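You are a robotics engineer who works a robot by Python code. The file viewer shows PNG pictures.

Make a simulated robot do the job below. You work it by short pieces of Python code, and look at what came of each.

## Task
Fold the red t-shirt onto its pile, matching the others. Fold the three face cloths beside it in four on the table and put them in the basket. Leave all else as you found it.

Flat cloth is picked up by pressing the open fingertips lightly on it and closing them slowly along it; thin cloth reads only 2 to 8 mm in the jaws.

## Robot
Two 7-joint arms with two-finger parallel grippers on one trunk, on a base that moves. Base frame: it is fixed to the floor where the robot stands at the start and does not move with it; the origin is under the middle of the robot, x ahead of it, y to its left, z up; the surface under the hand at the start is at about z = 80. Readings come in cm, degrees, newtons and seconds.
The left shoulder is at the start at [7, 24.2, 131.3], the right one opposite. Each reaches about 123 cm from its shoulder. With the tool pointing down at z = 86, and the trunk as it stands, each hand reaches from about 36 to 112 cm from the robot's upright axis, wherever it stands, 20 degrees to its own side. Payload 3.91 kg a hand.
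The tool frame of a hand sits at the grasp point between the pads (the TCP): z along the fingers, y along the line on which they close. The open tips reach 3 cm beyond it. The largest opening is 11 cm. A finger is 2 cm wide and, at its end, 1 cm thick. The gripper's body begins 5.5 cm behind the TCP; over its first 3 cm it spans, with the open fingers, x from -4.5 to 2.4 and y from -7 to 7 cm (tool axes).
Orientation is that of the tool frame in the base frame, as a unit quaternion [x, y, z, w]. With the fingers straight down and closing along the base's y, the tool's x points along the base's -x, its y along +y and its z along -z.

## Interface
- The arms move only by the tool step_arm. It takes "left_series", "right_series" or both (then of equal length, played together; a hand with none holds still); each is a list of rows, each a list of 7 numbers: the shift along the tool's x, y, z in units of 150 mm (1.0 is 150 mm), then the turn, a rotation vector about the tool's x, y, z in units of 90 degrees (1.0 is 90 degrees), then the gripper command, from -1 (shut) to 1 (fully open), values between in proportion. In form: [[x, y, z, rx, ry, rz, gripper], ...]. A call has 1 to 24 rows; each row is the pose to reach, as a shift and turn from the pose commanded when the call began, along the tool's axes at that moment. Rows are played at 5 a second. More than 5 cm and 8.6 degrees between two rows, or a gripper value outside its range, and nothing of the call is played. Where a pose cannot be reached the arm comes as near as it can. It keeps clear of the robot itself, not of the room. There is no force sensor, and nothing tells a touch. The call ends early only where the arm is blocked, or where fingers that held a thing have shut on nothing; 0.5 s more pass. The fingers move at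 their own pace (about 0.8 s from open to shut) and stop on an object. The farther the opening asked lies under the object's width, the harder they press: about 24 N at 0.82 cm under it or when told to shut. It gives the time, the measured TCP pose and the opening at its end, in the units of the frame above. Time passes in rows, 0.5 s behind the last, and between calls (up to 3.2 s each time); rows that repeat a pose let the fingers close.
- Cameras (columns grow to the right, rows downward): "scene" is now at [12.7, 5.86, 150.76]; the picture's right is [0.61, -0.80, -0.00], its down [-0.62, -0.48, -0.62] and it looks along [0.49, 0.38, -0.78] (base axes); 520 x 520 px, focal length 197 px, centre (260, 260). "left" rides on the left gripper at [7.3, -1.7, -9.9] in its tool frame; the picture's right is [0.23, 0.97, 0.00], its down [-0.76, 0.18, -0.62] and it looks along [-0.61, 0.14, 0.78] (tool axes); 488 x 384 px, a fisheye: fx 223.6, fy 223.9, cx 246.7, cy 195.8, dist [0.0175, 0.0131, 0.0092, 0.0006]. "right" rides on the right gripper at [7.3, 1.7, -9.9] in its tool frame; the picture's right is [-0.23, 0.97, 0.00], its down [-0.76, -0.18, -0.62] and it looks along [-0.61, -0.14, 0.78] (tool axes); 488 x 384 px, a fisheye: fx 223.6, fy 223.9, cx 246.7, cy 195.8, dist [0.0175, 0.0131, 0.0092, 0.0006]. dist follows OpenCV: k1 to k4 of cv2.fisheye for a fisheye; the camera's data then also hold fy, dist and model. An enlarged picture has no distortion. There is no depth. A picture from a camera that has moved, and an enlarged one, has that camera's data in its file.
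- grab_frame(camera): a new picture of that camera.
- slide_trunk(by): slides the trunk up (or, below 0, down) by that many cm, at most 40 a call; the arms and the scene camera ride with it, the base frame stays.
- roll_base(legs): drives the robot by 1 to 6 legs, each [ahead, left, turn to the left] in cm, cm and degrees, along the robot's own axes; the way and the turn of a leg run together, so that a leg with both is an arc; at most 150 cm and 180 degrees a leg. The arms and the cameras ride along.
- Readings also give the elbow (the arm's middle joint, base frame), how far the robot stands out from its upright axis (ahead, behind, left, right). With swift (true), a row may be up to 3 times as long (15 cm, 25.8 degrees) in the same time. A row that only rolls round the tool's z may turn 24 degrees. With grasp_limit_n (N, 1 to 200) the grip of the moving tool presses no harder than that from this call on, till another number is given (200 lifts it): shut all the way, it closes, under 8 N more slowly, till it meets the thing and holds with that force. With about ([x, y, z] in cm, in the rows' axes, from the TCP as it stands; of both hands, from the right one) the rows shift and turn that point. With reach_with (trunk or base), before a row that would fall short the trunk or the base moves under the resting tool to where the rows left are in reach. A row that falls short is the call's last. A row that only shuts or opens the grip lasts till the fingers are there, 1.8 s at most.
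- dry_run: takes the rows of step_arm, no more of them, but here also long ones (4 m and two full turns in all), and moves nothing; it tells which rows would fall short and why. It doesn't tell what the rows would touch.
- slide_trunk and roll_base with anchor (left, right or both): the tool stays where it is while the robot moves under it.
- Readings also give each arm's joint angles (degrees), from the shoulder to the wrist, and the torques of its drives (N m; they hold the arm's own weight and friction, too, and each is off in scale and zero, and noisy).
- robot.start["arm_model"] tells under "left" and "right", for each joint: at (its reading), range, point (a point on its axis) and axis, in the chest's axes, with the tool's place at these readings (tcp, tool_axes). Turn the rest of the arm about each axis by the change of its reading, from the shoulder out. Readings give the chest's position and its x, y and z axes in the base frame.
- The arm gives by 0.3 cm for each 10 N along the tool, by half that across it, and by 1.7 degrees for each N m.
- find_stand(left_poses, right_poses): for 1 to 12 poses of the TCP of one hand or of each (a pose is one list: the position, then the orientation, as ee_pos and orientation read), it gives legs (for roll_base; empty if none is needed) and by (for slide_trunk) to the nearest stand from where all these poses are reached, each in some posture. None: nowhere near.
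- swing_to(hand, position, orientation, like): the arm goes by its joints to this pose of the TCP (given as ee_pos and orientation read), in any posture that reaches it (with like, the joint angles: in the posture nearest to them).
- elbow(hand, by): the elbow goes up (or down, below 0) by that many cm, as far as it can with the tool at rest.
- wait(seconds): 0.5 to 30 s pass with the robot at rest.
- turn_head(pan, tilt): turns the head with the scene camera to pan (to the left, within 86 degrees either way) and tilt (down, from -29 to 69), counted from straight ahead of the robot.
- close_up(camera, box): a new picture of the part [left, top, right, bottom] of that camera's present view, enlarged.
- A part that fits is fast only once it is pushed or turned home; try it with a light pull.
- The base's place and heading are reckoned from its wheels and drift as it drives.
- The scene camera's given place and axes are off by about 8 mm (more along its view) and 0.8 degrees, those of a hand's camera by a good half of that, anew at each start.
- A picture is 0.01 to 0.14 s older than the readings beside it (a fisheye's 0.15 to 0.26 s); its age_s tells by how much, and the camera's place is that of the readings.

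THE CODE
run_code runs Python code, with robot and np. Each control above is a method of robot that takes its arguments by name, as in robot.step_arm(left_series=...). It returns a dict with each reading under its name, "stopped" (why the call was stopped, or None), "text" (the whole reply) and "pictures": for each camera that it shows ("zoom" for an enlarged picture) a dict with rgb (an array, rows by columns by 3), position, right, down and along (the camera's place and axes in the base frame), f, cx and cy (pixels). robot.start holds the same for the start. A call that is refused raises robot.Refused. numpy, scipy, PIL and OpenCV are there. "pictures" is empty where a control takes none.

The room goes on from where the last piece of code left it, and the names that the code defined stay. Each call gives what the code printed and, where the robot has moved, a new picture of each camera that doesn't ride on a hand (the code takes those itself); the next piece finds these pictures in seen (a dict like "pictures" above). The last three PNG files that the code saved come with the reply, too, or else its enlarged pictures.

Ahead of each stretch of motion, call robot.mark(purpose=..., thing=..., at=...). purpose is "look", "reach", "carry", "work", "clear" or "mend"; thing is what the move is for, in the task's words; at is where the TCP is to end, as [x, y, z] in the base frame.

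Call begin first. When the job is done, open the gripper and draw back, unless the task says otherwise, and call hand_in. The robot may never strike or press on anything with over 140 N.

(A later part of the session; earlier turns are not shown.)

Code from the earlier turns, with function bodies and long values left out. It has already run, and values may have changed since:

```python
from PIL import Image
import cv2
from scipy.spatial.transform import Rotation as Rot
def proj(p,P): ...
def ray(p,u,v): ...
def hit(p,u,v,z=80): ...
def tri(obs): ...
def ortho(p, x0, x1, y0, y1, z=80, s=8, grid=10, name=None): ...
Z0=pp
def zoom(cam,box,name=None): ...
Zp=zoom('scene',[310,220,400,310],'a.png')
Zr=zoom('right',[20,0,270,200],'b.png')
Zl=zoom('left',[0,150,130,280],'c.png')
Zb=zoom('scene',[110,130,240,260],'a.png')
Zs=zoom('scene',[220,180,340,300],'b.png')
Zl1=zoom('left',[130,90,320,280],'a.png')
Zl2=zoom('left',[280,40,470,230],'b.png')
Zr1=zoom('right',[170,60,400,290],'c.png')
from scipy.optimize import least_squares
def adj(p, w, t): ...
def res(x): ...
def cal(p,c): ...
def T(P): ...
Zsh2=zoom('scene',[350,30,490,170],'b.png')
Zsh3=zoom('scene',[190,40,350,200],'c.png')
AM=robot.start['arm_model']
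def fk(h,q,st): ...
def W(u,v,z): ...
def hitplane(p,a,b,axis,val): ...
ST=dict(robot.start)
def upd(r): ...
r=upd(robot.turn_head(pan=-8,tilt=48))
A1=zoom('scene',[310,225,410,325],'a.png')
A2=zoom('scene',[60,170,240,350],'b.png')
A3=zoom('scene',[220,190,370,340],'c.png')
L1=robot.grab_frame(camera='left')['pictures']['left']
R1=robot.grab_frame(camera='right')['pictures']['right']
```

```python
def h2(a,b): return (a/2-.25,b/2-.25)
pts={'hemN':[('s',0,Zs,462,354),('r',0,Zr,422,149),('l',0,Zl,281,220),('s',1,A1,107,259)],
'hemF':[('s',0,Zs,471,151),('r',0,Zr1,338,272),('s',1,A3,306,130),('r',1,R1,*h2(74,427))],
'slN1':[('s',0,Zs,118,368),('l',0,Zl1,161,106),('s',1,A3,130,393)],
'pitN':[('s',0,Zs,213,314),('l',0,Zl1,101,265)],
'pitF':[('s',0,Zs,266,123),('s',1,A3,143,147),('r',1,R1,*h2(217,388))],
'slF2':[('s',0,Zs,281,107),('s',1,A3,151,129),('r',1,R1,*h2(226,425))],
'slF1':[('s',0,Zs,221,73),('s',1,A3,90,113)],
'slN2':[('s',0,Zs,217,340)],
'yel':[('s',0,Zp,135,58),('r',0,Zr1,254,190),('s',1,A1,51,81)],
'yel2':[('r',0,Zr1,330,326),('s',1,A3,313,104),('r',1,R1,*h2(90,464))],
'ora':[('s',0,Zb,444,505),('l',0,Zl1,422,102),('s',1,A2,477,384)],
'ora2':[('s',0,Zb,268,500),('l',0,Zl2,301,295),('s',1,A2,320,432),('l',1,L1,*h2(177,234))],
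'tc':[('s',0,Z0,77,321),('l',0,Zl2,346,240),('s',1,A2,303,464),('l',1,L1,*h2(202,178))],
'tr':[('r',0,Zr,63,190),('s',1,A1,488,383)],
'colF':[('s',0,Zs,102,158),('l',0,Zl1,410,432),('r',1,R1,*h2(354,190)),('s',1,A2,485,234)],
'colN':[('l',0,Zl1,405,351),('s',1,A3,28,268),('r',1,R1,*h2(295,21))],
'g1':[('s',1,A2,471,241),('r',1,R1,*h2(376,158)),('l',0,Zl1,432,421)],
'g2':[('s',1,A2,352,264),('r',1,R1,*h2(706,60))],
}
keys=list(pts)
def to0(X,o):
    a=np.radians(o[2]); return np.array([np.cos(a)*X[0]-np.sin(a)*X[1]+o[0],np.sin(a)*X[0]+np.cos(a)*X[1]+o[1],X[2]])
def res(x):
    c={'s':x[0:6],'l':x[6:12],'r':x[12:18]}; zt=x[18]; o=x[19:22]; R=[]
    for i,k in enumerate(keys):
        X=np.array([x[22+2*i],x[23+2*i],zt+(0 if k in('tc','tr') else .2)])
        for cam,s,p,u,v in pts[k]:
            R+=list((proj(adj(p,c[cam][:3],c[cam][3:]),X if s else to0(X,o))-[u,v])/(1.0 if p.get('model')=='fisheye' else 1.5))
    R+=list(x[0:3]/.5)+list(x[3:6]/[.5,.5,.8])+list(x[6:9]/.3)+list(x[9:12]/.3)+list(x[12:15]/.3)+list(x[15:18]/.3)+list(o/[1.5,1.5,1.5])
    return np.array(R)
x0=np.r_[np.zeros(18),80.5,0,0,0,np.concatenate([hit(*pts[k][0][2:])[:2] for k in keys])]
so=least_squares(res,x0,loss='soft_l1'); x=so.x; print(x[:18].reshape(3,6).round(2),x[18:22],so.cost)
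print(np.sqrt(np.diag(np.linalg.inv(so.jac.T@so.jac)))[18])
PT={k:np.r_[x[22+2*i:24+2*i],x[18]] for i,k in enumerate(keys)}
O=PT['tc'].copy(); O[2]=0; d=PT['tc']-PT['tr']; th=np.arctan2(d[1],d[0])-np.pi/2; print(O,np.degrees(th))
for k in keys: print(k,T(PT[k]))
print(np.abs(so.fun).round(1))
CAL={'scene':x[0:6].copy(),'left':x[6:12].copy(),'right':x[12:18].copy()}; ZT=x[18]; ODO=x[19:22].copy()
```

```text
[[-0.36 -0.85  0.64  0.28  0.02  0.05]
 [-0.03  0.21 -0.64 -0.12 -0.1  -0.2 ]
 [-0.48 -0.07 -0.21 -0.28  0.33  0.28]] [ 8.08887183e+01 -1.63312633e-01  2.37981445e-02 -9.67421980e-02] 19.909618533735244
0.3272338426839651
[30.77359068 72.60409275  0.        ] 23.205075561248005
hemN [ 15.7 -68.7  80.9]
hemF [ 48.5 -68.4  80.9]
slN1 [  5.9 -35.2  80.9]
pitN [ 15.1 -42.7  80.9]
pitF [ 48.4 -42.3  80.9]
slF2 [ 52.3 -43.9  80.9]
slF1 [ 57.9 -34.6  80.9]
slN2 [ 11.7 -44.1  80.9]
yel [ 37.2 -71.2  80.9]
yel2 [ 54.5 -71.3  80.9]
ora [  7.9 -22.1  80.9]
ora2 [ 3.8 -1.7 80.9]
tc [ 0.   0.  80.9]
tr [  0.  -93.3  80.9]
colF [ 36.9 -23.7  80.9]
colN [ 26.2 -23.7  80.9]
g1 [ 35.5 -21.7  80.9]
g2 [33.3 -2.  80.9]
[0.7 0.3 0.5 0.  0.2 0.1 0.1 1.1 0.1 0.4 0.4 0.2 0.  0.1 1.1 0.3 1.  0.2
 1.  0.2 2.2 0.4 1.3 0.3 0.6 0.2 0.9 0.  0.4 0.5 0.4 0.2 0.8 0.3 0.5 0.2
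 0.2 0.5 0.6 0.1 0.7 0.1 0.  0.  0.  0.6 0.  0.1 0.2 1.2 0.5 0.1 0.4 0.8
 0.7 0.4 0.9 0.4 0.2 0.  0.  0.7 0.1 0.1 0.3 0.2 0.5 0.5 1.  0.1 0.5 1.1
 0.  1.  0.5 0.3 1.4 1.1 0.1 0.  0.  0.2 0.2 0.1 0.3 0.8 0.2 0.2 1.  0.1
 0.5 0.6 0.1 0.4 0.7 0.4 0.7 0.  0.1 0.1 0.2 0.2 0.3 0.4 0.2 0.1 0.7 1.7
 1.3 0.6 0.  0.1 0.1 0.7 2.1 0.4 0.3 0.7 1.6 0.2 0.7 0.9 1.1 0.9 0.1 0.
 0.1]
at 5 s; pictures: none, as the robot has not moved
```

```python
def cal0(p,c):
    q=cal(p,c); Rz=Rot.from_euler('z',-ODO[2],degrees=True).as_matrix()
    for k in('right','down','along'): q[k]=Rz@q[k]
    q['position']=Rz@(q['position']-[ODO[0],ODO[1],0]); return q
a1=cal(A1,'scene'); a2=cal(A2,'scene'); zp=cal0(Zp,'scene'); zr=cal0(Zr,'right'); zb=cal0(Zb,'scene'); zl=cal0(Zl,'left')
for n,o in dict(collarL=[(a1,147,136),(zp,199,132),(zr,442,351)],collarR=[(a1,250,122),(zr,379,402)],shL=[(a1,120,155),(zp,154,140),(zr,455,297)],shR=[(a1,308,131),(zr,336,410)],nearL=[(a1,221,331),(zp,162,347),(zl,72,152)],nearR=[(a1,430,303),(zr,108,225)],
  bFL=[(a2,41,200),(zb,90,186)],bBL=[(a2,111,99),(zb,191,99)],bBR=[(a2,313,84),(zb,399,119)],boardBR=[(a2,340,98),(zb,433,146)]).items():
    X,e=tri(o); print(n,T(X),e)
for z in (96,97): print([T(hit(a2,a,b,z)) for a,b in [(41,200),(111,99),(313,84),(291,179)]])
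for z in (89,90,91): print([T(hit(a2,a,b,z)) for a,b in [(32,267),(305,241),(340,98),(68,229),(298,206)]])
def toolR(h): return Rot.from_quat(ST[h+'_orientation']).as_matrix()
def tip(p,h,a,b,y):
    R=toolR(h); o=R.T@(p['position']-ST[h+'_ee_pos']); d=R.T@ray(p,a,b); return (o+d*(y-o[1])/d[1]).round(2)
print(tip(cal(R1,'right'),'right',*h2(686,262),5.5),tip(cal(R1,'right'),'right',*h2(686,316),5.5),tip(cal(R1,'right'),'right',*h2(335,333),-5.5),tip(cal(R1,'right'),'right',*h2(357,375),-5.5))
print(tip(cal(L1,'left'),'left',*h2(664,354),5.5),tip(cal(L1,'left'),'left',*h2(642,394),5.5),tip(cal(L1,'left'),'left',*h2(327,286),-5.5),tip(cal(L1,'left'),'left',*h2(323,340),-5.5))
def top(p,u0,u1,v0,v1,z=None,s=10,grid=5,name=None):
    z=ZT+.2 if z is None else z
    H=int((u1-u0)*s); Wd=int((v1-v0)*s)
    U=u1-(np.arange(H)+.5)/s; V=v1-(np.arange(Wd)+.5)/s
    UU,VV=np.meshgrid(U,V,indexing='ij')
    P=np.stack([O[0]+UU*np.cos(th)-VV*np.sin(th),O[1]+UU*np.sin(th)+VV*np.cos(th),np.full(UU.shape,z)],-1)
    uv=proj(p,P).astype(np.float32)
    im=cv2.remap(p['rgb'],uv[...,0],uv[...,1],cv2.INTER_CUBIC)
    im=np.clip(255*(im/255.)**0.8,0,255).astype(np.uint8)
    if grid:
        for a in np.arange(np.ceil(u0/grid)*grid,u1,grid):
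            r_=min(H-1,int((u1-a)*s)); im[r_]=(im[r_]*.7+70); cv2.putText(im,'%d'%a,(2,r_-2),0,.4,(255,255,0),1)
        for a in np.arange(np.ceil(v0/grid)*grid,v1,grid):
            c_=min(Wd-1,int((v1-a)*s)); im[:,c_]=(im[:,c_]*.7+70); cv2.putText(im,'%d'%a,(c_+2,12),0,.4,(255,255,0),1)
    if name: Image.fromarray(im).save(name)
    return im
top(a1,-3,35,-98,-62,z=84,s=20,name='a.png')
top(cal(R1,'right'),25,60,-35,5,s=20,name='b.png');
```

```text
collarL [ 26.7 -75.7  83.6] [array([-3. , -0.2]), array([ 0.6, -0.3]), array([-2.3,  0.1])]
collarR [ 26.7 -85.3  83.9] [array([-4. ,  0.9]), array([-2.6,  1.4])]
shL [ 24.  -71.9  84.6] [array([-1.7, -0.5]), array([-0.5, -0.3]), array([-2.3,  0.3])]
shR [ 24.3 -89.7  84.5] [array([-1.6,  0.8]), array([-1. ,  0.8])]
nearL [  5.5 -73.2  83.8] [array([-0.5,  2.7]), array([ 2.1, -3.8]), array([ 0. , -1.2])]
nearR [  5.5 -90.   84.6] [array([ 0.7, -0.3]), array([ 0.6, -0.3])]
bFL [37.5 37.3 96.6] [array([-0.2,  0.5]), array([ 0.3, -0.5])]
bBL [60.5 35.8 98.1] [array([-0.1,  1.1]), array([ 0.4, -1.3])]
bBR [62.7  3.5 97. ] [array([ 0.1, -0.8]), array([-0.2,  1. ])]
boardBR [68.   1.6 90.6] [array([ 0.1, -0.8]), array([-0.3,  1. ])]
[array([38.3, 38.1, 96. ]), array([64.6, 38.5, 96. ]), array([64.1,  4.1, 96. ]), array([37.7,  2.8, 96. ])]
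[array([37. , 36.8, 97. ]), array([62.8, 37.3, 97. ]), array([62.4,  3.4, 97. ]), array([36.5,  2.2, 97. ])]
[array([31.9, 41.1, 89. ]), array([31.5,  2.3, 89. ]), array([70.3,  2.4, 89. ]), array([39.5, 39.4, 89. ]), array([39.6,  4.8, 89. ])]
[array([30.9, 40. , 90. ]), array([30.5,  1.7, 90. ]), array([68.7,  1.9, 90. ]), array([38.3, 38.3, 90. ]), array([38.5,  4.2, 90. ])]
[array([29.8, 38.8, 91. ]), array([29.4,  1.2, 91. ]), array([67. ,  1.3, 91. ]), array([37.2, 37.1, 91. ]), array([37.3,  3.6, 91. ])]
[1.53 5.5  1.23] [-0.25  5.5   1.24] [ 1.01 -5.5   2.26] [-0.84 -5.5   2.34]
[1.13 5.5  1.98] [-0.66  5.5   2.02] [ 1.06 -5.5   1.85] [-0.76 -5.5   1.62]
at 5 s; pictures: a.png, b.png
```

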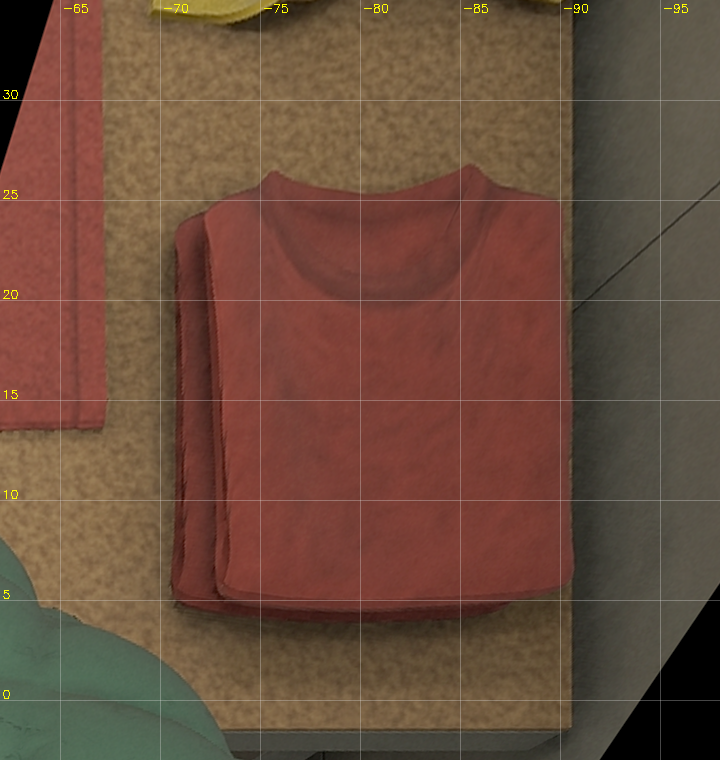

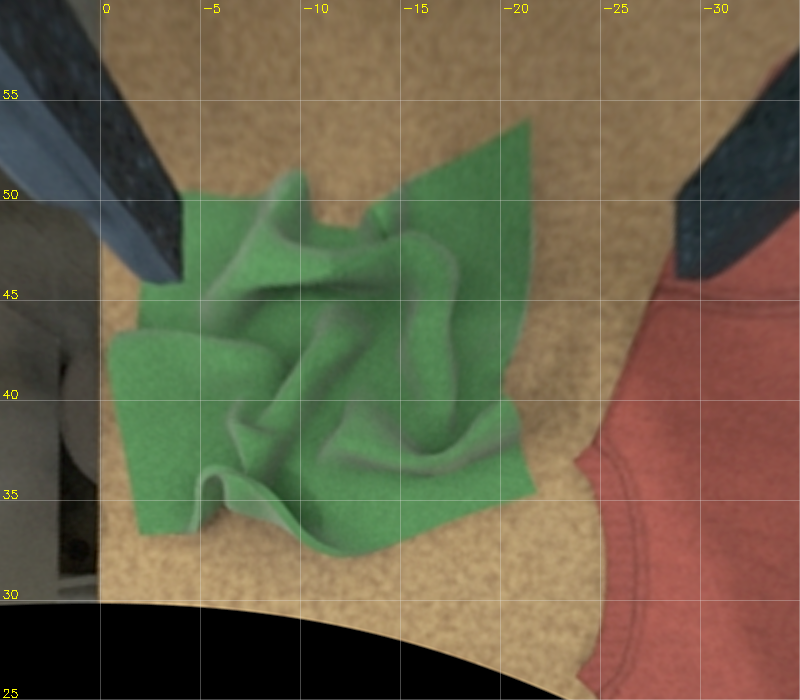

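```python
def Tf(P):
    d=np.asarray(P,float)-O; return np.array([d[0]*np.cos(th)+d[1]*np.sin(th),-d[0]*np.sin(th)+d[1]*np.cos(th),d[2]])
R0_=Rot.from_quat([0,1,0,0])
def ori(yaw=0,tu=0,tv=0):
    # yaw about the vertical; tu: fingers lean to point to +u ; tv: fingers lean to point to +v
    lean=Rot.from_rotvec(np.radians([tv,-tu,0]))
    return Rot.from_euler('z',th)*lean*Rot.from_euler('z',yaw,degrees=True)*R0_
OFF=np.array([-0.75,0.52,0.77])
def FK(h,q):
    p,R,P=fk(h,q,ST); return p+R@OFF,R,P
def ik(h,pos,R,q0,elb=None,w=0.02):
    rg=np.array(AM[h]['range']); Rm=R.as_matrix(); q0=np.clip(np.array(q0,float),rg[:,0]+1e-3,rg[:,1]-1e-3)
    def f(q):
        p,Rq,P=FK(h,q); e=np.r_[p-pos,Rot.from_matrix(Rq@Rm.T).as_rotvec()*30]
        return np.r_[e,(P[3]-elb)*w] if elb is not None else np.r_[e,(q-q0)*0.003]
    s=least_squares(f,q0,bounds=(rg[:,0],rg[:,1])); return s.x,np.linalg.norm(s.fun[:6]),FK(h,s.x)[2]
for h in('left','right'): print(T(FK(h,ST[h+'_joint angles'])[0]),T(ST[h+'_ee_pos']),T(FK(h,ST[h+'_joint angles'])[2][1]))
for name,eu in(('up',(-5,-82,150)),('down',(-25,-80,80))):
  q=[40,100,0,100,0,-60,0] if name=='up' else ST['right_joint angles']
  for p,o in [((18,-67.3,90),(90,0)),((18,-67.3,84),(90,0)),((27,-67.3,85),(90,-35)),((46.5,-67.3,84),(90,0)),((37,-67.3,85),(90,45)),((24,-27,84),(0,0)),((24,-66,86),(0,0)),((5,-87,88),(90,0))]:
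    q,e,P=ik('right',W(*p),ori(*o),q,W(*eu)); print(name,p,o,q.round(0),round(e,2),T(P[3]))
```

```text
[-0.3 18.8 96.2] [-0.3 18.9 96.3] [-40.2  -6.6 131.3]
[ 40.2 -15.4  97.7] [ 40.1 -15.3  97.7] [-40.  -55.1 131.3]
up (18, -67.3, 90) (90, 0) [ 113.   52. -147.  113.   89.  -50.  -36.] 0.01 [ -6.9 -96.6 142.1]
up (18, -67.3, 84) (90, 0) [ 107.   50. -147.  110.   86.  -45.  -34.] 0.01 [ -4.4 -95.2 139. ]
up (27, -67.3, 85) (90, -35) [ 100.   33. -147.   78.  133.  -75.  -69.] 0.01 [  6.4 -82.7 136.2]
up (46.5, -67.3, 84) (90, 0) [  98.   27. -147.   64.  128.  -49.  -71.] 0.01 [  9.1 -77.7 135. ]
up (37, -67.3, 85) (90, 45) [ 102.   44. -147.  101.   15.  -35.   25.] 0.0 [-1.000e-01 -9.140e+01  1.369e+02]
up (24, -27, 84) (0, 0) [  97.   14. -130.   97.   92.  -51.   80.] 0.01 [ 13.1 -65.3 135. ]
up (24, -66, 86) (0, 0) [ 109.   46. -147.  105.   93.  -45.   52.] 0.0 [ -1.6 -92.1 140.9]
up (5, -87, 88) (90, 0) [ 117.   86. -147.  117.   77.  -63.  -57.] 0.03 [ -33.3 -108.9  131.2]
down (18, -67.3, 90) (90, 0) [  17.   38.  -15.  113.   45. -115.  -62.] 0.01 [-23.6 -87.5  91. ]
down (18, -67.3, 84) (90, 0) [  12.   29.   -8.  110.   33. -115.  -72.] 0.0 [-26.3 -80.6  85.5]
down (27, -67.3, 85) (90, -35) [  52.   43.  -62.   78.   82. -115.  -57.] 0.02 [ -6.  -89.6 107. ]
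down (46.5, -67.3, 84) (90, 0) [  43.   20.  -17.   64.   27. -102.  -84.] 0.02 [ -2.3 -72.   96.2]
down (37, -67.3, 85) (90, 45) [ 15.  25.  -9. 101.  18. -67. -76.] 0.0 [-23.6 -77.5  84.8]
down (24, -27, 84) (0, 0) [  33.   11.  -44.   97.   32. -112.   50.] 0.01 [ -8.7 -62.5  87.7]
down (24, -66, 86) (0, 0) [  19.   29.  -13.  105.   35. -115.   20.] 0.01 [-21.1 -80.7  87.4]
down (5, -87, 88) (90, 0) [  -6.   38.   17.  117.   43. -115.  -85.] 0.01 [-40.9 -89.2  89.1]
at 5 s; pictures: none, as the robot has not moved
```

```python
def virt(u0,v0,hd,dz=0):
    a=th+np.radians(hd); Rz=Rot.from_euler('z',a).as_matrix()
    C=np.array(robot.start['chest axes']).T
    return {'chest axes':(Rz@C).T.tolist(),'chest position':(W(u0,v0,0)+Rz@np.array([0.88,0.96,131.24+dz])).tolist()}
def shoulder(h,st): return Tf(fk(h,AM[h]['at'],st)[2][1])
P_=fk('right',AM['right']['at'],ST)[2]; LU=np.linalg.norm(P_[3]-P_[1]); LF=np.linalg.norm(P_[5]-P_[3]); print(LU,LF)
def circ(h,st,p,o):
    R=ori(*o).as_matrix(); w=Tf(W(*p)-R[:,2]*19.7); s=shoulder(h,st); d=np.linalg.norm(w-s); n=(w-s)/d
    a=(LU**2-LF**2+d*d)/(2*d); r=np.sqrt(max(LU**2-a*a,0)); c=s+a*n
    return round(d), round(c[1]-r*np.sqrt(1-n[1]**2))
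KR=[((18,-67.3,84),(0,0)),((27,-67.3,85),(0,-35)),((46.5,-67.3,84),(0,0)),((37,-67.3,85),(0,45)),((24,-65,86),(0,0,40)),((26,-87,104),(0,0)),((6,-87,88),(0,40)),((45,-80,84),(0,0))]
KL=[((9,-36,84),(0,0)),((55,-36,84),(0,0)),((40,-36,84),(0,-35)),((39,-65,86),(0,0,40)),((26,-75,104),(0,0,-30)),((6,-75,88),(0,40,-30)),((50,20,96),(0,45))]
for s in [(-47,-31,0),(-40,-13,-25),(-42,-16,-25),(-42,-18,-35),(-45,-22,-35),(-40,-15,-35)]:
    st=virt(*s); print(s,'R',[circ('right',st,*k) for k in KR],'L',[circ('left',st,*k)[0] for k in KL])
```

```text
54.20663541696087 50.05924572474901
(-47, -31, 0) R [(65, -102), (85, -91), (92, -86), (72, -99), (74, -102), (74, -105), (54, -109), (93, -91)] L [64, 103, 101, 111, 89, 75, 83]
(-40, -13, -25) R [(74, -87), (92, -76), (99, -69), (80, -84), (84, -86), (86, -88), (68, -92), (102, -69)] L [60, 93, 91, 109, 87, 80, 65]
(-42, -16, -25) R [(75, -89), (93, -77), (100, -69), (81, -86), (85, -88), (86, -90), (67, -95), (103, -69)] L [59, 94, 92, 108, 86, 78, 67]
(-42, -18, -35) R [(78, -88), (97, -74), (104, -60), (84, -85), (88, -86), (89, -89), (69, -96), (106, -62)] L [54, 89, 87, 102, 80, 73, 66]
(-45, -22, -35) R [(79, -90), (99, -73), (106, -57), (86, -86), (89, -88), (90, -91), (68, -100), (108, -63)] L [53, 90, 88, 101, 79, 70, 70]
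(-40, -15, -35) R [(77, -87), (96, -73), (103, -62), (83, -83), (87, -85), (89, -87), (70, -93), (106, -60)] L [55, 88, 86, 103, 81, 75, 63]
at 5 s; pictures: none, as the robot has not moved
```

```python
bx,by,hd=ST['robot x, y, heading']; tgt=W(-40,-14,0); a=np.radians(hd)
dx,dy=tgt[0]-bx,tgt[1]-by; dl=np.array([np.cos(a)*dx+np.sin(a)*dy,-np.sin(a)*dx+np.cos(a)*dy])
t=np.radians(np.degrees(th)-30-hd); M=np.array([[np.sin(t)/t,-(1-np.cos(t))/t],[(1-np.cos(t))/t,np.sin(t)/t]]); al=np.linalg.solve(M,dl); print(al,np.degrees(t))
robot.mark(purpose='reach',thing='red t-shirt',at=W(43,-44,97.7).tolist())
r=upd(robot.roll_base(legs=[[float(al[0]),float(al[1]),float(np.degrees(t))]])); print(r['text'])
```

```text
[ 2.87219822 18.392282  ] -30.494924438751994
clock: 7.6
left_ee_pos: [53.4, 86.22, 96.43]
left_orientation: [0.07, 0.998, 0.002, -0.002]
left_finger_gap: 11.0
left_joint angles: [-30.0, 79.6, 14.4, 132.6, 72.0, -84.7, 39.6]
left_joint torques: [12.83, 32.31, 13.57, 0.6, 0.47, -0.36, -0.14]
left_elbow: [16.5, 119.9, 121.9]
right_ee_pos: [88.48, 46.6, 97.88]
right_orientation: [0.07, 0.998, -0.001, -0.002]
right_finger_gap: 11.0
right_joint angles: [47.6, -12.3, -28.4, 70.0, 14.7, -116.4, 34.8]
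right_joint torques: [54.63, -11.86, 1.76, 12.79, 0.52, 0.47, 0.2]
right_elbow: [46.0, 26.2, 98.4]
trunk travel left (down, up): [-75.8, 18.2]
robot x, y, heading: [0.02, 43.79, -8.1]
stands out: [94.0, 27.0, 87.0, 32.0]
chest position: [0.99, 44.34, 131.25]
chest axes: [[0.9902, -0.1395, -0.0068], [0.1395, 0.9902, -0.0049], [0.0075, 0.0039, 1.0]]
head pan, tilt: [-8.0, 48.0]
at 8 s; pictures: scene
```

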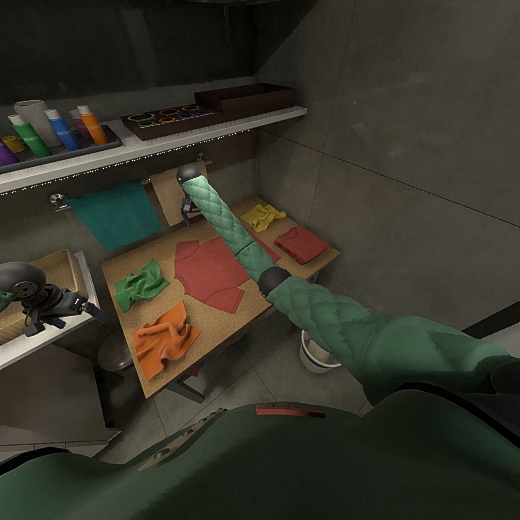

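```python
S2=seen['scene']
B1=zoom('scene',[100,230,270,400],'a.png')
B2=zoom('scene',[235,185,345,295],'b.png')
L2=robot.grab_frame(camera='left')['pictures']['left']; R2=robot.grab_frame(camera='right')['pictures']['right']
Image.fromarray(R2['rgb']).resize((976,768),Image.BICUBIC).save('c.png')
```

```text
at 8 s; pictures: a.png, b.png, c.png
```

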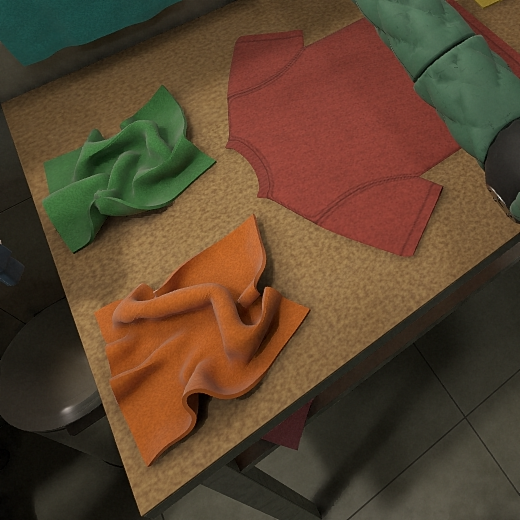

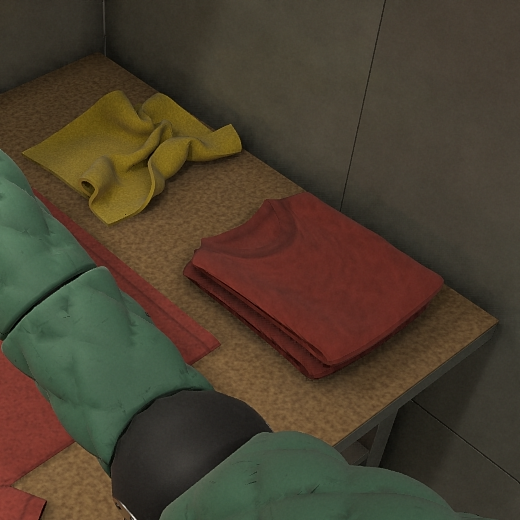

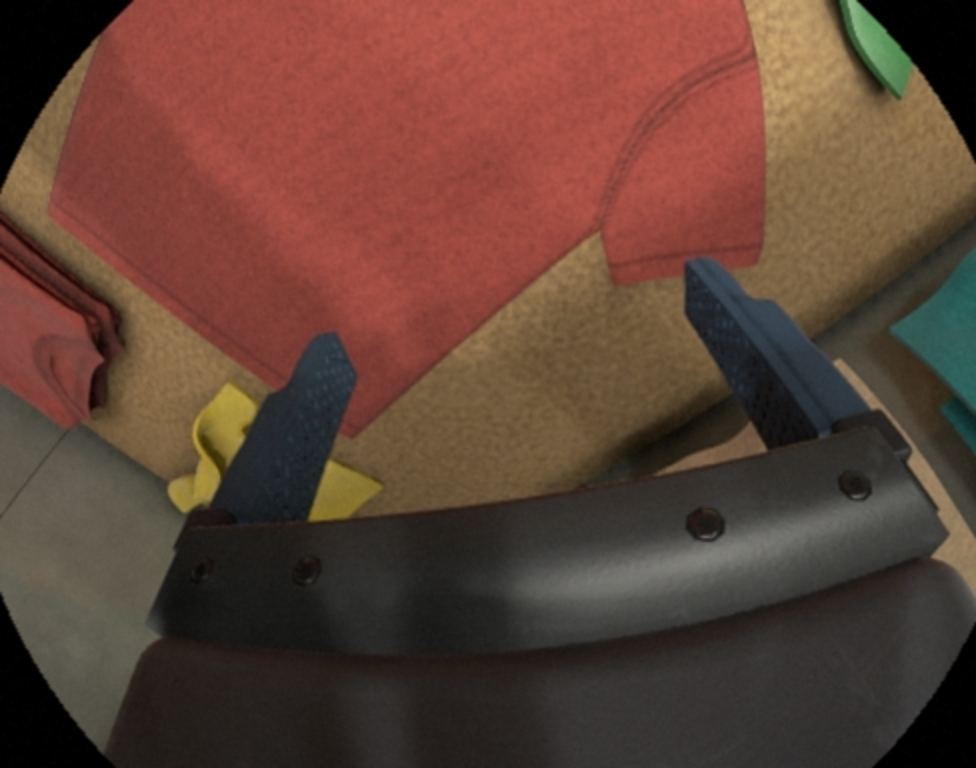

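```python
Image.fromarray(L2['rgb']).resize((976,768),Image.BICUBIC).save('a.png')
```

```text
at 8 s; pictures: a.png
```

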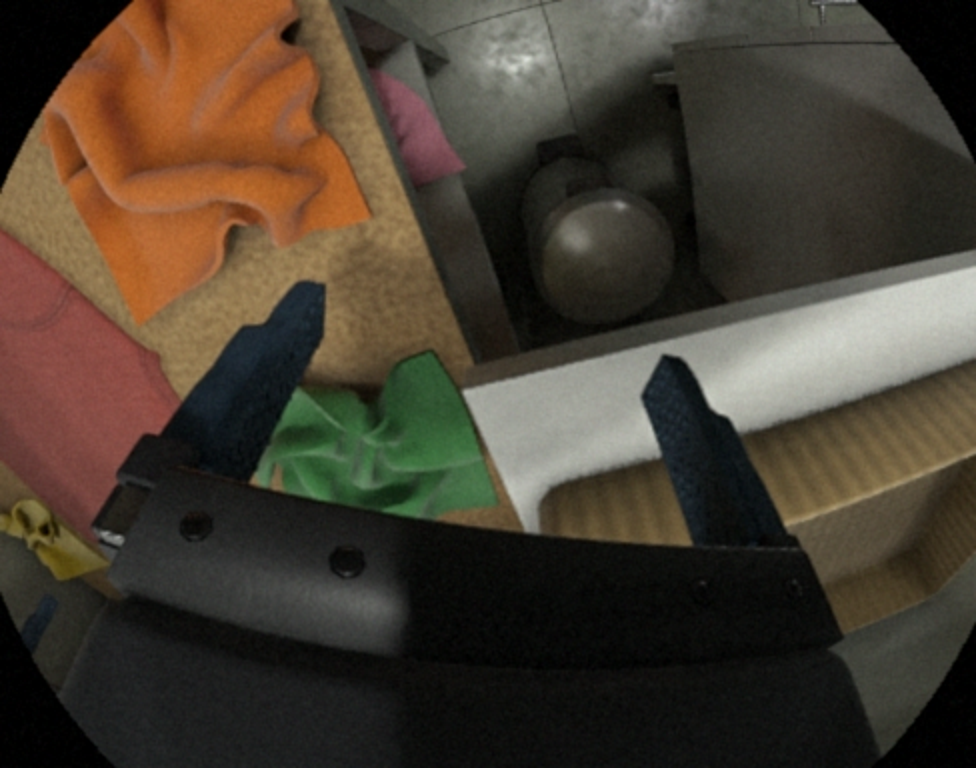

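```python
add={'hemN':[('s',2,B2,220,344),('r',2,R2,*h2(48,210))],'hemF':[('r',2,R2,*h2(353,437))],'slN1':[('s',2,B1,414,256)],'slN2':[('s',2,B1,444,186)],
'pitN':[('s',2,B1,421,175)],'pitF':[('s',2,B1,305,47),('r',2,R2,*h2(601,231))],'slF2':[('s',2,B1,303,29),('r',2,R2,*h2(616,286))],'slF1':[('s',2,B1,238,36),('r',2,R2,*h2(759,263))],
'yel':[('s',2,B2,108,224),('r',2,R2,*h2(227,382))],'yel2':[('s',2,B2,22,153),('r',2,R2,*h2(383,487))],'ora':[('s',2,B1,310,308)],'ora2':[('s',2,B1,148,466)],
'tc':[('s',2,B1,141,516)],'tr':[('s',2,B2,498,321)],'colF':[('s',2,B1,224,147)],'colN':[('s',2,B1,258,196),('l',2,L2,*h2(159,353))],'g1':[('s',2,B1,217,162)],'g2':[('s',2,B1,74,254),('l',2,L2,*h2(432,350))],
'g3':[('s',2,B1,163,84),('r',2,R2,*h2(900,98)),('r',1,R1,*h2(463,397))],'ora3':[('s',2,B1,254,214),('l',2,L2,*h2(139,324)),('s',1,A2,475,293)],'ora4':[('s',2,B1,95,311),('l',2,L2,*h2(372,216))]}
for k,v in add.items(): pts[k]=pts.get(k,[])+v
keys=list(pts)
def res(x):
    c={'s':x[0:6],'l':x[6:12],'r':x[12:18]}; zt=x[18]; o=[x[19:22],x[22:25],np.zeros(3)]; R=[]
    for i,k in enumerate(keys):
        X=np.array([x[25+2*i],x[26+2*i],zt+(0 if k in('tc','tr') else .2)])
        for cam,s,p,u,v in pts[k]:
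            R+=list((proj(adj(p,c[cam][:3],c[cam][3:]),to0(X,o[s]))-[u,v])/(1.0 if p.get('model')=='fisheye' else 1.5))
    R+=list(x[0:3]/.5)+list(x[3:6]/[.5,.5,.8])+list(x[6:9]/.3)+list(x[9:12]/.3)+list(x[12:15]/.3)+list(x[15:18]/.3)+list(x[19:25]/1.5)
    return np.array(R)
x0=np.r_[np.zeros(18),80.8,np.zeros(6),np.concatenate([hit(*pts[k][0][2:])[:2] for k in keys])]
so=least_squares(res,x0,loss='soft_l1'); x=so.x; print(x[:18].reshape(3,6).round(2),x[18:25].round(2),so.cost)
print(np.sqrt(np.diag(np.linalg.inv(so.jac.T@so.jac)))[18])
PT={k:np.r_[x[25+2*i:27+2*i],x[18]] for i,k in enumerate(keys)}
O=PT['tc'].copy(); O[2]=0; d=PT['tc']-PT['tr']; th=np.arctan2(d[1],d[0])-np.pi/2; print(O,np.degrees(th))
for k in keys: print(k,T(PT[k]))
print(np.abs(so.fun).max())
CAL={'scene':x[0:6].copy(),'left':x[6:12].copy(),'right':x[12:18].copy()}; ZT=x[18]
b2=cal(B2,'scene')
print('wall',T(hitplane(b2,105,52,'u',69.5)),T(hit(b2,100,52,ZT)))
top(b2,-3,35,-98,-62,z=84.3,s=20,name='a.png');
for h in('left','right'): print(T(ST[h+'_ee_pos']),T(ST[h+'_elbow']),shoulder(h,ST).round(1))
```

```text
[[-0.3  -0.87  0.46  0.38  0.1   0.04]
 [-0.07  0.34 -0.68 -0.22 -0.08 -0.25]
 [-0.48 -0.06 -0.32 -0.26  0.42  0.37]] [8.094e+01 4.000e-02 6.600e-01 2.400e-01 2.200e-01 6.500e-01 3.000e-01] 58.77337722767302
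0.36951816418401723
[30.95720337 71.80616466  0.        ] 22.98283873593311
hemN [ 15.7 -68.8  80.9]
hemF [ 48.5 -68.6  80.9]
slN1 [  5.9 -35.3  80.9]
pitN [ 15.1 -42.8  80.9]
pitF [ 48.5 -42.4  80.9]
slF2 [ 52.4 -44.   80.9]
slF1 [ 57.8 -34.7  80.9]
slN2 [ 11.7 -44.3  80.9]
yel [ 37.1 -71.3  80.9]
yel2 [ 54.5 -71.5  80.9]
ora [  7.9 -22.2  80.9]
ora2 [ 3.7 -1.9 80.9]
tc [ 0.   0.  80.9]
tr [ -0.  -93.4  80.9]
colF [ 37.  -23.8  80.9]
colN [ 26.2 -23.8  80.9]
g1 [ 35.5 -21.8  80.9]
g2 [33.3 -2.2 80.9]
g3 [ 53.9 -20.7  80.9]
ora3 [ 23.9 -22.4  80.9]
ora4 [23.5 -2.2 80.9]
7.829481130109315
wall [ 69.5 -96.3  78.9] [ 67.2 -93.7  80.9]
[26.3  4.5 96.4] [  5.5  49.9 121.9] [-21.1   3.5 131.3]
[ 43.1 -45.7  97.9] [ -4.  -47.9  98.4] [-46.  -38.1 131.3]
at 8 s; pictures: a.png
```

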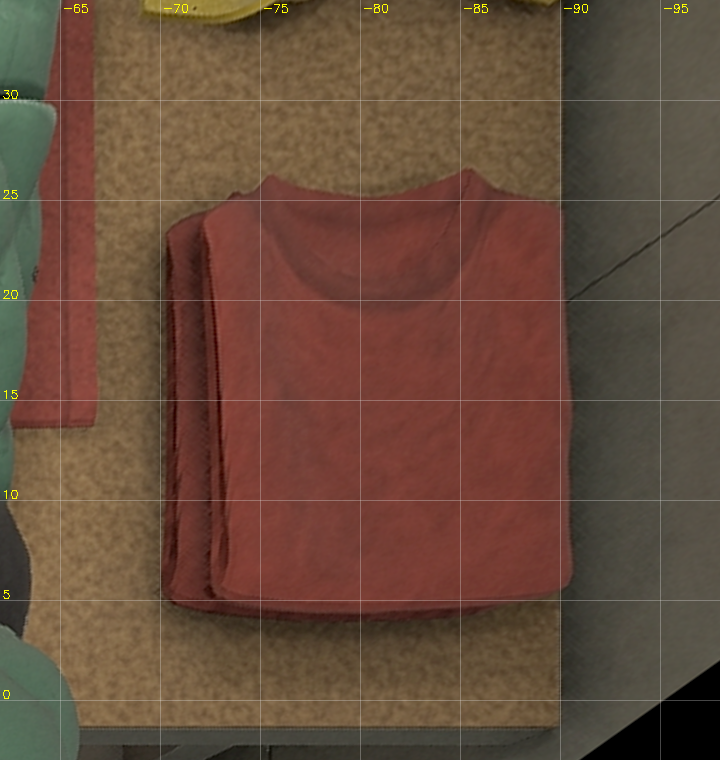

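```python
from scipy.spatial.transform import Slerp
from scipy.interpolate import PchipInterpolator
TIP=3.0
def pose(w):
    R=ori(w[3],w[4],w[5]); return W(w[0],w[1],w[2])-R.as_matrix()[:,2]*TIP, R
CMD={h:(np.array(ST[h+'_ee_pos'],float),Rot.from_quat(ST[h+'_orientation'])) for h in('left','right')}
def state_from(h,gap=None):
    p,R=CMD[h]; M=R.as_matrix(); tp=Tf(p+M[:,2]*TIP)
    def f(a): return (ori(*a)*R.inv()).as_rotvec()
    best=min((least_squares(f,[y0,0,0]) for y0 in(-150,-90,-30,30,90,150)),key=lambda s:s.cost+1e-7*np.abs(s.x[1:]).sum()+1e-9*abs(s.x[0]))
    return np.r_[tp,best.x,ST[h+'_finger_gap'] if gap is None else gap]
CUR={h:state_from(h) for h in('left','right')}; print(CUR)
def path(h,wps):
    # wps: [(row, [u,v,ztip,yaw,tu,tv,gap]), ...]; smooth through them
    t=[0]+[a for a,b in wps]; Y=np.array([CUR[h]]+[list(b) for a,b in wps],float)
    return PchipInterpolator(t,Y,axis=0)(np.arange(1,t[-1]+1)) if len(t)>2 else Y[0]+(Y[1]-Y[0])*(np.arange(1,t[-1]+1)/t[-1])[:,None]
def rows(h,S):
    p0,R0=CMD[h]; out=[]; pp,Rp=p0,R0; ms=ma=0
    for w in S:
        p,R=pose(w); out.append(list(R0.inv().apply(p-p0)/15)+list(np.degrees((R0.inv()*R).as_rotvec())/90)+[float(np.clip(w[6]/5.5-1,-1,1))])
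        ms=max(ms,np.linalg.norm(p-pp)); ma=max(ma,np.degrees((Rp.inv()*R).magnitude())); pp,Rp=p,R
    return [[float(a) for a in r_] for r_ in out],ms,ma
def tipnow(h): return Tf(np.array(ST[h+'_ee_pos'])+toolR(h)[:,2]*TIP)
LOG=[]
def show(hs=('left','right')):
    for h in hs: print(h,'tip',tipnow(h).round(2),'cmd',np.round(CUR[h],2),'gap',ST[h+'_finger_gap'],'elbow',T(ST[h+'_elbow']),'q',ST[h+'_joint angles'],'tq',ST[h+'_joint torques'])
def go(L=None,R=None,dry=False,quiet=False,**kw):
    S={h:(path(h,w) if isinstance(w,list) else w) for h,w in(('left',L),('right',R)) if w is not None}
    n=max(len(s) for s in S.values())
    for h in S: S[h]=np.vstack([S[h]]+[S[h][-1:]]*(n-len(S[h])))
    lim=3 if kw.get('swift') else 1
    for h in S:
        _,ms,ma=rows(h,S[h])
        if dry: print(h,'max step %.1f cm %.1f deg, rows %d'%(ms,ma,n))
        elif ms>4.97*lim or ma>8.55*lim: raise Exception('%s too fast %.2f %.2f'%(h,ms,ma))
    if dry:
        k=np.unique(np.linspace(0,n-1,min(n,24)).round().astype(int))
        print(robot.dry_run(**{h+'_series':rows(h,S[h][k])[0] for h in S})['text']); return
    m=int(np.ceil(n/24)); cut=np.linspace(0,n,m+1).round().astype(int)
    for a,b in zip(cut[:-1],cut[1:]):
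        r=upd(robot.step_arm(**{h+'_series':rows(h,S[h][a:b])[0] for h in S},**kw))
        for h in S: CUR[h]=S[h][b-1].copy(); CMD[h]=pose(CUR[h])
        LOG.append((dict(ST),{h:CUR[h].copy() for h in CUR}))
        if r['stopped']: print(r['text']); break
    if not quiet: show(list(S))
    return r
def mark(purpose,thing,w): robot.mark(purpose=purpose,thing=thing,at=[round(float(a),1) for a in pose(w)[0]])
def cam(c): return cal(robot.grab_frame(camera=c)['pictures'][c],c)
def zm(c,box,name=None): return cal(zoom(c,box,name),c)
def chk(h,ws,elb,q=None):
    q=ST[h+'_joint angles'] if q is None else q
    for w in ws:
        p,R=pose(w); q,e,P=ik(h,p,R,q,W(*elb)); print(h,w,q.round(0),round(e,2),T(P[3]))
print('elbow out'); chk('right',[(46,-67,81,-90,0,0),(37,-67,82.5,-90,45,0),(18,-67,81,-90,0,0),(27,-67,82,-90,-40,0),(24,-27,81,-180,0,0),(24,-65,83,-180,0,40),(25,-47,82,-180,0,0),(26,-87,104,-90,0,0),(6,-87,86,-90,40,0)],(-15,-85,115))
chk('right',[(24,-27,81,0,0,0),(24,-65,83,0,0,40),(25,-47,82,90,0,0),(25,-47,82,180,0,0),(26,-87,104,270,0,0)],(-15,-85,115))
chk('left',[(54,-36,81,-90,0,0),(29,-36,82.5,-90,45,0),(9,-36,81,-90,0,0),(35,-36,82,-90,-40,0),(39,-27,81,-180,0,0),(39,-65,83,-180,0,40),(39,-47,82,-180,0,0),(26,-75,104,-90,0,-30),(6,-75,86,-90,40,-30)],(20,30,125))
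C1=zm('scene',[30,140,230,340],'a.png')
```

```text
{'left': array([ 26.28404549,   4.52291261,  93.43004796, -31.00718105,
        -0.10013802,   0.30810184,  11.        ]), 'right': array([ 4.31014501e+01, -4.56653318e+01,  9.48800300e+01, -3.10071810e+01,
       -2.56111138e-01,  1.92194406e-03,  1.10000000e+01])}
elbow out
right (46, -67, 81, -90, 0, 0) [ 73.   7. -88.  43.  78. -77.  96.] 0.02 [ -3.2 -67.3 115.4]
right (37, -67, 82.5, -90, 45, 0) [  75.   34. -104.   89.   38.  -32.  145.] 0.0 [-21.5 -84.6 118.2]
right (18, -67, 81, -90, 0, 0) [ 75.  39. -99.  97.  75. -73. 120.] 0.01 [-25.6 -86.8 119. ]
right (27, -67, 82, -90, -40, 0) [  72.   12.  -93.   51.   87. -113.  101.] 0.01 [ -6.5 -71.  114.2]
right (24, -27, 81, -180, 0, 0) [  12.  -23.  -29.   95.  -15. -115.  172.] 2.78 [-22.7 -25.5  84. ]
right (24, -65, 83, -180, 0, 40) [  35.    8.  -12.   73.   55. -115.  172.] 1.77 [-20.3 -61.1  89.5]
right (25, -47, 82, -180, 0, 0) [  19.  -23.  -10.   93.  -20. -115.  157.] 0.57 [-17.7 -29.7  85.8]
right (26, -87, 104, -90, 0, 0) [  65.   33.  -51.   76.   62. -108.   91.] 0.0 [-22.7 -83.6 113.4]
right (6, -87, 86, -90, 40, 0) [ 107.   60. -147.  108.   37.  -13.  148.] 0.02 [-45.5 -92.  136.9]
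right (24, -27, 81, 0, 0, 0) [ 70.   9. -98.  96.  69. -82.  59.] 0.01 [ -5.  -68.  112.2]
right (24, -65, 83, 0, 0, 40) [ 74.  36. -99.  76. 125. -67.  -5.] 0.0 [-23.1 -85.4 118.2]
right (25, -47, 82, 90, 0, 0) [ 72.  22. -95.  93.  72. -79. -48.] 0.0 [-13.1 -77.9 115.1]
right (25, -47, 82, 180, 0, 0) [  72.   21.  -95.   93.   72.  -80. -137.] 0.0 [-12.4 -77.3 114.9]
right (26, -87, 104, 270, 0, 0) [ 115.   35. -147.  100.   32.  -18. -172.] 26.17 [-24.8 -85.4 147.3]
left (54, -36, 81, -90, 0, 0) [ 72.  38. -91.  72.  80. -74. -23.] 0.01 [ 31.3   7.4 117.7]
left (29, -36, 82.5, -90, 45, 0) [  64.   39. -100.  117.   19.  -96.   26.] 0.01 [ 29.   10.1 111.7]
left (9, -36, 81, -90, 0, 0) [ 66.  39. -98. 123.  61. -82.  29.] 0.01 [ 29.6   9.3 112.8]
left (35, -36, 82, -90, -40, 0) [ 70.  39. -93.  77. 116. -87. -26.] 0.01 [ 30.8   8.3 116.3]
left (39, -27, 81, -180, 0, 0) [ 71.  51. -95.  99.  75. -73. -98.] 0.01 [ 29.2  19.9 119.4]
left (39, -65, 83, -180, 0, 40) [  72.  -18.  -87.    9.   58. -106. -122.] 2.41 [  9.9 -38.3 115.9]
left (39, -47, 82, -180, 0, 0) [ 72.  31. -91.  83.  76. -78. -96.] 0.01 [ 31.    1.4 116.4]
left (26, -75, 104, -90, 0, -30) [ 81.  17. -85.  85.  76. -61.  11.] 0.02 [ 29.9 -13.1 123.1]
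left (6, -75, 86, -90, 40, -30) [ 62.   2. -96.  96.  11. -87.  40.] 0.02 [ 18.9 -22.2 105.2]
at 8 s; pictures: a.png
```

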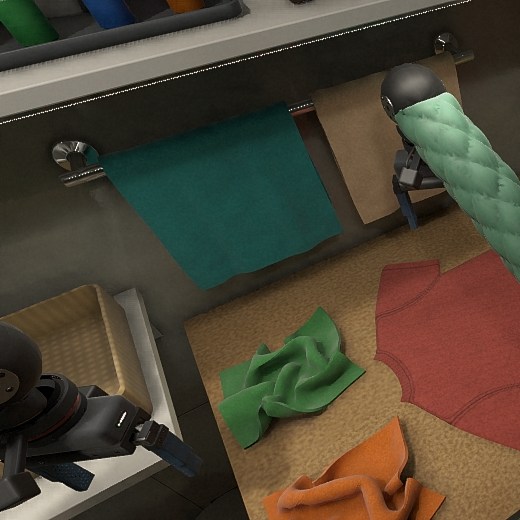

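```python
ODO=x[19:22].copy()
s3=cal0(Zsh3,'scene')
for o in [[(C1,203,289),(s3,118,449)],[(C1,341,233),(s3,248,453)],[(C1,363,224),(s3,268,458)],[(C1,63,181),(s3,73,294)]]:
    X,e=tri(o); print(T(X),e)
s2f=cal(S2,'scene'); s2z=cal0(Zsh2,'scene')
X,e=tri([(s2f,309,108),(s2z,458,298)]); print('shelf',T(X),e)
Lw=[(6,[36,-14,91,-55,0,0,7]),(13,[53.7,-36.2,84,-90,0,0,3.5])]
Rw=[(6,[45,-58,91,-58,0,0,7]),(13,[46.2,-67.2,84,-90,0,0,3.0])]
go(Lw,Rw,dry=True)
```

```text
[60.2 -6.9 89.4] [array([2. , 5.7]), array([ 1.6, -5.4])]
[ 61.8 -30.6  89.4] [array([-0.2, -1.2]), array([-0.5,  1.3])]
[ 60.4 -34.6  90. ] [array([0.1, 0.2]), array([ 0.1, -0.1])]
[ 60.4  -2.9 113.3] [array([0.2, 0.4]), array([ 0.1, -0.3])]
shelf [ 32.6 -93.5 133.2] [array([0. , 0.1]), array([ 0.4, -0.6])]
left max step 4.6 cm 5.5 deg, rows 13
right max step 2.4 cm 4.6 deg, rows 13
left hand would fall short: row 10, 11, 12, 13 (row 10: joint 1, 2 at its end (1 is at the shoulder); short by 0.8 cm and 1.0 degrees; another posture of the arm reaches the last pose; with reach_with the robot looks for a place from which the rows are in reach)
at 8 s; pictures: scene
```

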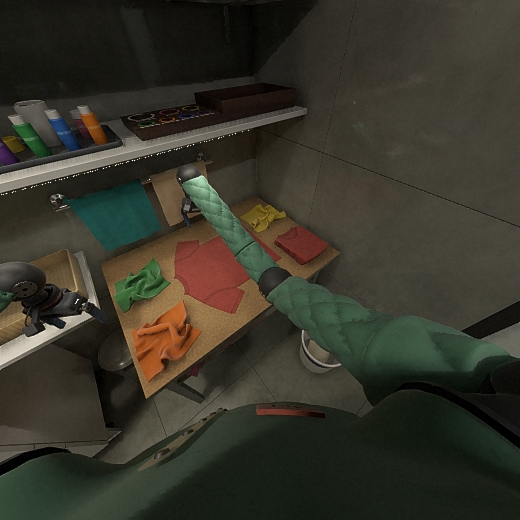

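```python
wl=[49,-35,89,-90,0,0,11]
pl,Rl=pose(wl)
for elb in [(28,5,112),(25,5,116),(20,0,105)]:
    ql,e,P=ik('left',pl,Rl,[72,38,-91,72,80,-74,-23],W(*elb)); print(ql.round(0),e,T(P[3]))
ql,e,P=ik('left',pl,Rl,[72,38,-91,72,80,-74,-23],W(28,5,112))
q0=np.array(ST['left_joint angles'])
for s in np.linspace(0,1,9):
    p,R,P=FK('left',q0+(ql-q0)*s); print(round(s,2),'tip',T(p+3*R[:,2]),'wrist',T(P[5]),'elbow',T(P[3]),R[:,2].round(2))
```

```text
[ 59.  40. -64.  85.  67. -93. -20.] 0.0031744949514536523 [ 28.4  11.6 110.6]
[ 64.  42. -72.  85.  71. -89. -18.] 0.003030554258542476 [ 29.5  12.  113.9]
[  44.   29.  -35.   85.   46. -108.  -30.] 0.0034303957148280996 [22.1  6.2 98.6]
0.0 tip [26.3  4.5 93.3] wrist [ 25.2   4.3 116.1] elbow [  5.3  49.9 121.9] [ 0.01  0.01 -1.  ]
0.12 tip [29.7  4.3 90.4] wrist [ 29.1   5.1 113.2] elbow [  5.   48.8 116.9] [-0.   -0.04 -1.  ]
0.25 tip [32.6  2.3 87.3] wrist [ 32.8   4.1 110. ] elbow [  6.   46.3 112. ] [-0.01 -0.09 -1.  ]
0.38 tip [35.4 -1.7 84.6] wrist [ 36.3   1.  107.2] elbow [  8.3  42.5 107.8] [-0.03 -0.14 -0.99]
0.5 tip [38.1 -7.3 82.6] wrist [ 39.6  -4.  105.1] elbow [ 11.6  37.5 104.7] [-0.04 -0.17 -0.99]
0.62 tip [ 40.7 -14.   81.9] wrist [ 42.6 -10.6 104.3] elbow [ 15.7  31.7 103.2] [-0.06 -0.17 -0.98]
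0.75 tip [ 43.3 -21.3  82.7] wrist [ 45.1 -18.2 105.2] elbow [ 20.2  25.1 103.6] [-0.06 -0.15 -0.99]
0.88 tip [ 46.  -28.5  85. ] wrist [ 47.1 -26.3 107.7] elbow [ 24.6  18.3 106.1] [-0.04 -0.09 -1.  ]
1.0 tip [ 49. -35.  89.] wrist [ 48.5 -34.3 111.8] elbow [ 28.4  11.6 110.6] [-0.  0. -1.]
at 8 s; pictures: none, as the robot has not moved
```

```python
def jac(h,q):
    p,R,_=FK(h,q); J=np.zeros((6,7))
    for i in range(7):
        d=np.array(q,float); d[i]+=.01; p2,R2,_=FK(h,d); J[:3,i]=(p2-p)/.01; J[3:,i]=Rot.from_matrix(R2@R.T).as_rotvec()*30/.01
    return J
def sim(h,S,q=None,every=3):
    q=np.array(ST[h+'_joint angles'] if q is None else q,float); rg=np.array(AM[h]['range'])
    for k,w in enumerate(S):
        pt,Rt=pose(w)
        for it in range(8):
            p,R,P=FK(h,q); e=np.r_[pt-p,Rot.from_matrix(Rt.as_matrix()@R.T).as_rotvec()*30]
            J=jac(h,q); fr=np.ones(7,bool)
            for _ in range(3):
                dq=np.zeros(7); Jf=J[:,fr]; dq[fr]=Jf.T@np.linalg.solve(Jf@Jf.T+1e-4*np.eye(6),e*.6)
                bad=((q+dq<rg[:,0])|(q+dq>rg[:,1]))&fr
                if not bad.any(): break
                fr&=~bad
            q=np.clip(q+dq,rg[:,0],rg[:,1])
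        if k%every==every-1 or k==len(S)-1: print('  ',k+1,q.round(0),'err %.1f'%np.linalg.norm(e),'elbow',T(P[3]))
    return q
Lw=[(6,[36,-14,91,-55,0,0,7]),(13,[53.0,-37,84,-90,0,0,3.5])]
print('as is'); sim('left',path('left',Lw))
for dz in (12,22):
    q,e,P=ik('left',*CMD['left'],ST['left_joint angles'],W(3,47,122-dz)); print(dz,q.round(0),T(P[3])); sim('left',path('left',Lw),q)
print('right'); sim('right',path('right',Rw));
```

```text
as is
   3 [-49. 113.  19. 126.  84. -56.  40.] err 0.0 elbow [ 20.7  35.7 143.7]
   6 [-60. 127.  28. 116.  92. -50.  28.] err 0.0 elbow [ 27.   24.1 145.6]
   9 [-66. 140.  31. 102. 103. -46.   9.] err 0.0 elbow [ 30.6  11.5 145.8]
   12 [-66. 147.  28.  93. 115. -39. -15.] err 7.1 elbow [ 30.8   5.1 147.2]
   13 [-66. 147.  29.  92. 116. -38. -22.] err 10.8 elbow [ 30.7   5.1 147.2]
12 [-19.  66.  12. 132.  67. -99.  34.] [  1.6  47.9 110.2]
   3 [   8.   62.  -14.  126.   65. -103.   27.] err 0.0 elbow [  9.5  40.3 105.9]
   6 [  24.   52.  -26.  116.   60. -107.   14.] err 0.0 elbow [ 15.   30.3 101. ]
   9 [  35.   43.  -35.  102.   55. -106.   -3.] err 0.0 elbow [19.6 20.2 99.6]
   12 [  46.   33.  -43.   83.   52. -101.  -23.] err 0.0 elbow [ 23.4   9.1 100.9]
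   13 [ 49.  30. -45.  75.  51. -98. -31.] err 0.0 elbow [ 24.4   4.9 101.9]
22 [ -15.   57.   13.  132.   63. -108.   30.] [ -0.9  44.7 102.5]
   3 [   6.   55.   -8.  126.   61. -109.   24.] err 0.0 elbow [  7.5  37.9 100.8]
   6 [  21.   48.  -21.  116.   56. -111.   12.] err 0.0 elbow [13.6 28.7 98.1]
   9 [  33.   41.  -31.  102.   52. -109.   -4.] err 0.0 elbow [18.5 19.  97.7]
   12 [  44.   32.  -40.   83.   49. -103.  -24.] err 0.0 elbow [22.6  8.4 99.6]
   13 [  48.   29.  -42.   75.   48. -100.  -32.] err 0.0 elbow [ 23.7   4.3 100.8]
right
   3 [  50.   -9.  -28.   65.   18. -113.   45.] err 0.0 elbow [ -4.1 -51.8  99.8]
   6 [  51.   -8.  -24.   60.   15. -109.   54.] err 0.0 elbow [ -3.9 -53.  100.6]
   9 [  52.   -8.  -21.   54.   13. -105.   63.] err 0.0 elbow [ -3.5 -53.7 101.5]
   12 [  54.   -8.  -18.   47.   10. -100.   73.] err 0.0 elbow [ -3.  -54.2 102.6]
   13 [ 54.  -8. -17.  45.   9. -99.  77.] err 0.0 elbow [ -2.7 -54.3 103. ]
at 8 s; pictures: none, as the robot has not moved
```

```python
mark('reach','red t-shirt, far sleeve and hem corner',[53,-37,81,-90,0,0])
r=upd(robot.elbow(hand='left',by=-10)); show()
Lw=[(6,[36,-14,91.5,-55,0,0,7]),(13,[52.5,-37,85,-90,0,0,3.5])]
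Rw=[(6,[45,-58,91,-58,0,0,7]),(13,[46.2,-67.2,85,-90,0,0,3.0])]
go(Lw,Rw,dry=True); sim('left',path('left',Lw));
```

```text
left tip [26.39  4.67 93.36] cmd [ 26.28   4.52  93.43 -31.01  -0.1    0.31  11.  ] gap 11.0 elbow [  2.2  48.7 112.5] q [-21.1, 68.8, 11.8, 132.5, 68.0, -95.7, 35.3] tq [10.76, 33.46, 13.48, 2.26, 0.39, -0.23, -0.11]
right tip [ 43.22 -45.58  94.74] cmd [ 43.1  -45.67  94.88 -31.01  -0.26   0.    11.  ] gap 11.0 elbow [ -3.9 -47.8  98.4] q [47.7, -12.3, -28.4, 69.8, 14.7, -116.3, 34.8] tq [54.7, -11.1, 2.74, 12.54, 0.62, 0.41, 0.25]
left max step 4.5 cm 5.5 deg, rows 13
right max step 2.5 cm 4.6 deg, rows 13
every row is in reach
   3 [   9.   64.  -15.  126.   66. -101.   28.] err 0.0 elbow [ 10.2  40.8 107.3]
   6 [  25.   53.  -27.  117.   61. -106.   15.] err 0.0 elbow [ 15.5  30.7 101.9]
   9 [  36.   44.  -36.  103.   56. -106.   -2.] err 0.0 elbow [ 20.1  20.5 100.3]
   12 [  46.   34.  -44.   84.   53. -101.  -22.] err 0.0 elbow [ 23.8   9.5 101.4]
   13 [ 50.  31. -46.  76.  52. -99. -30.] err 0.0 elbow [ 24.8   5.4 102.3]
at 9 s; pictures: scene
```

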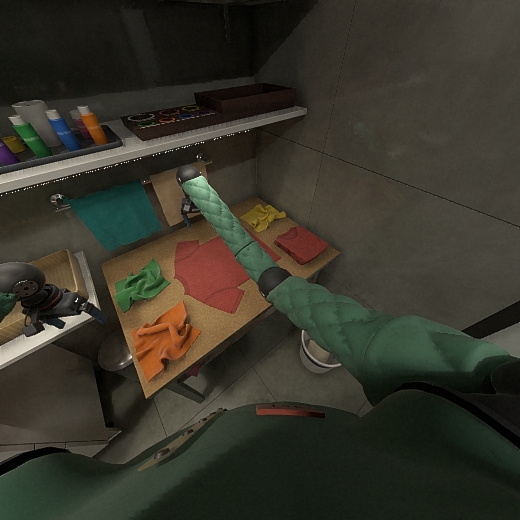

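```python
Lw=[(6,[35,-14,92.5,-55,0,0,7]),(14,[52.5,-37,85,-90,0,0,3.5])]
Rw=[(6,[45,-57,91.5,-56,0,0,7]),(14,[46.2,-67.2,85,-90,0,0,3.0])]
go(Lw,Rw)
L3=cam('left'); R3=cam('right')
def pair(a,b,name): Image.fromarray(np.hstack([a['rgb'],b['rgb']])).resize((1464,576),Image.BICUBIC).save(name)
pair(L3,R3,'a.png')
Image.fromarray(np.hstack([top(L3,42,62,-50,-28,s=25,grid=2),top(R3,38,58,-78,-56,s=25,grid=2)])).save('b.png')
```

```text
left tip [ 52.57 -36.94  85.08] cmd [ 52.5 -37.   85.  -90.    0.    0.    3.5] gap 3.5 elbow [ 25.6   6.2 103.7] q [51.5, 31.9, -49.7, 77.5, 54.3, -97.2, -27.7] tq [47.41, 9.43, 13.2, 5.51, 0.38, -0.3, -0.11]
right tip [ 46.35 -67.08  84.86] cmd [ 46.2 -67.2  85.  -90.    0.    0.    3. ] gap 3.01 elbow [ -3.3 -55.3 102.6] q [53.9, -6.4, -19.0, 47.5, 11.7, -99.8, 77.6] tq [61.3, -4.38, 1.04, 13.98, 0.59, 0.46, 0.2]
at 13 s; pictures: scene, a.png, b.png
```

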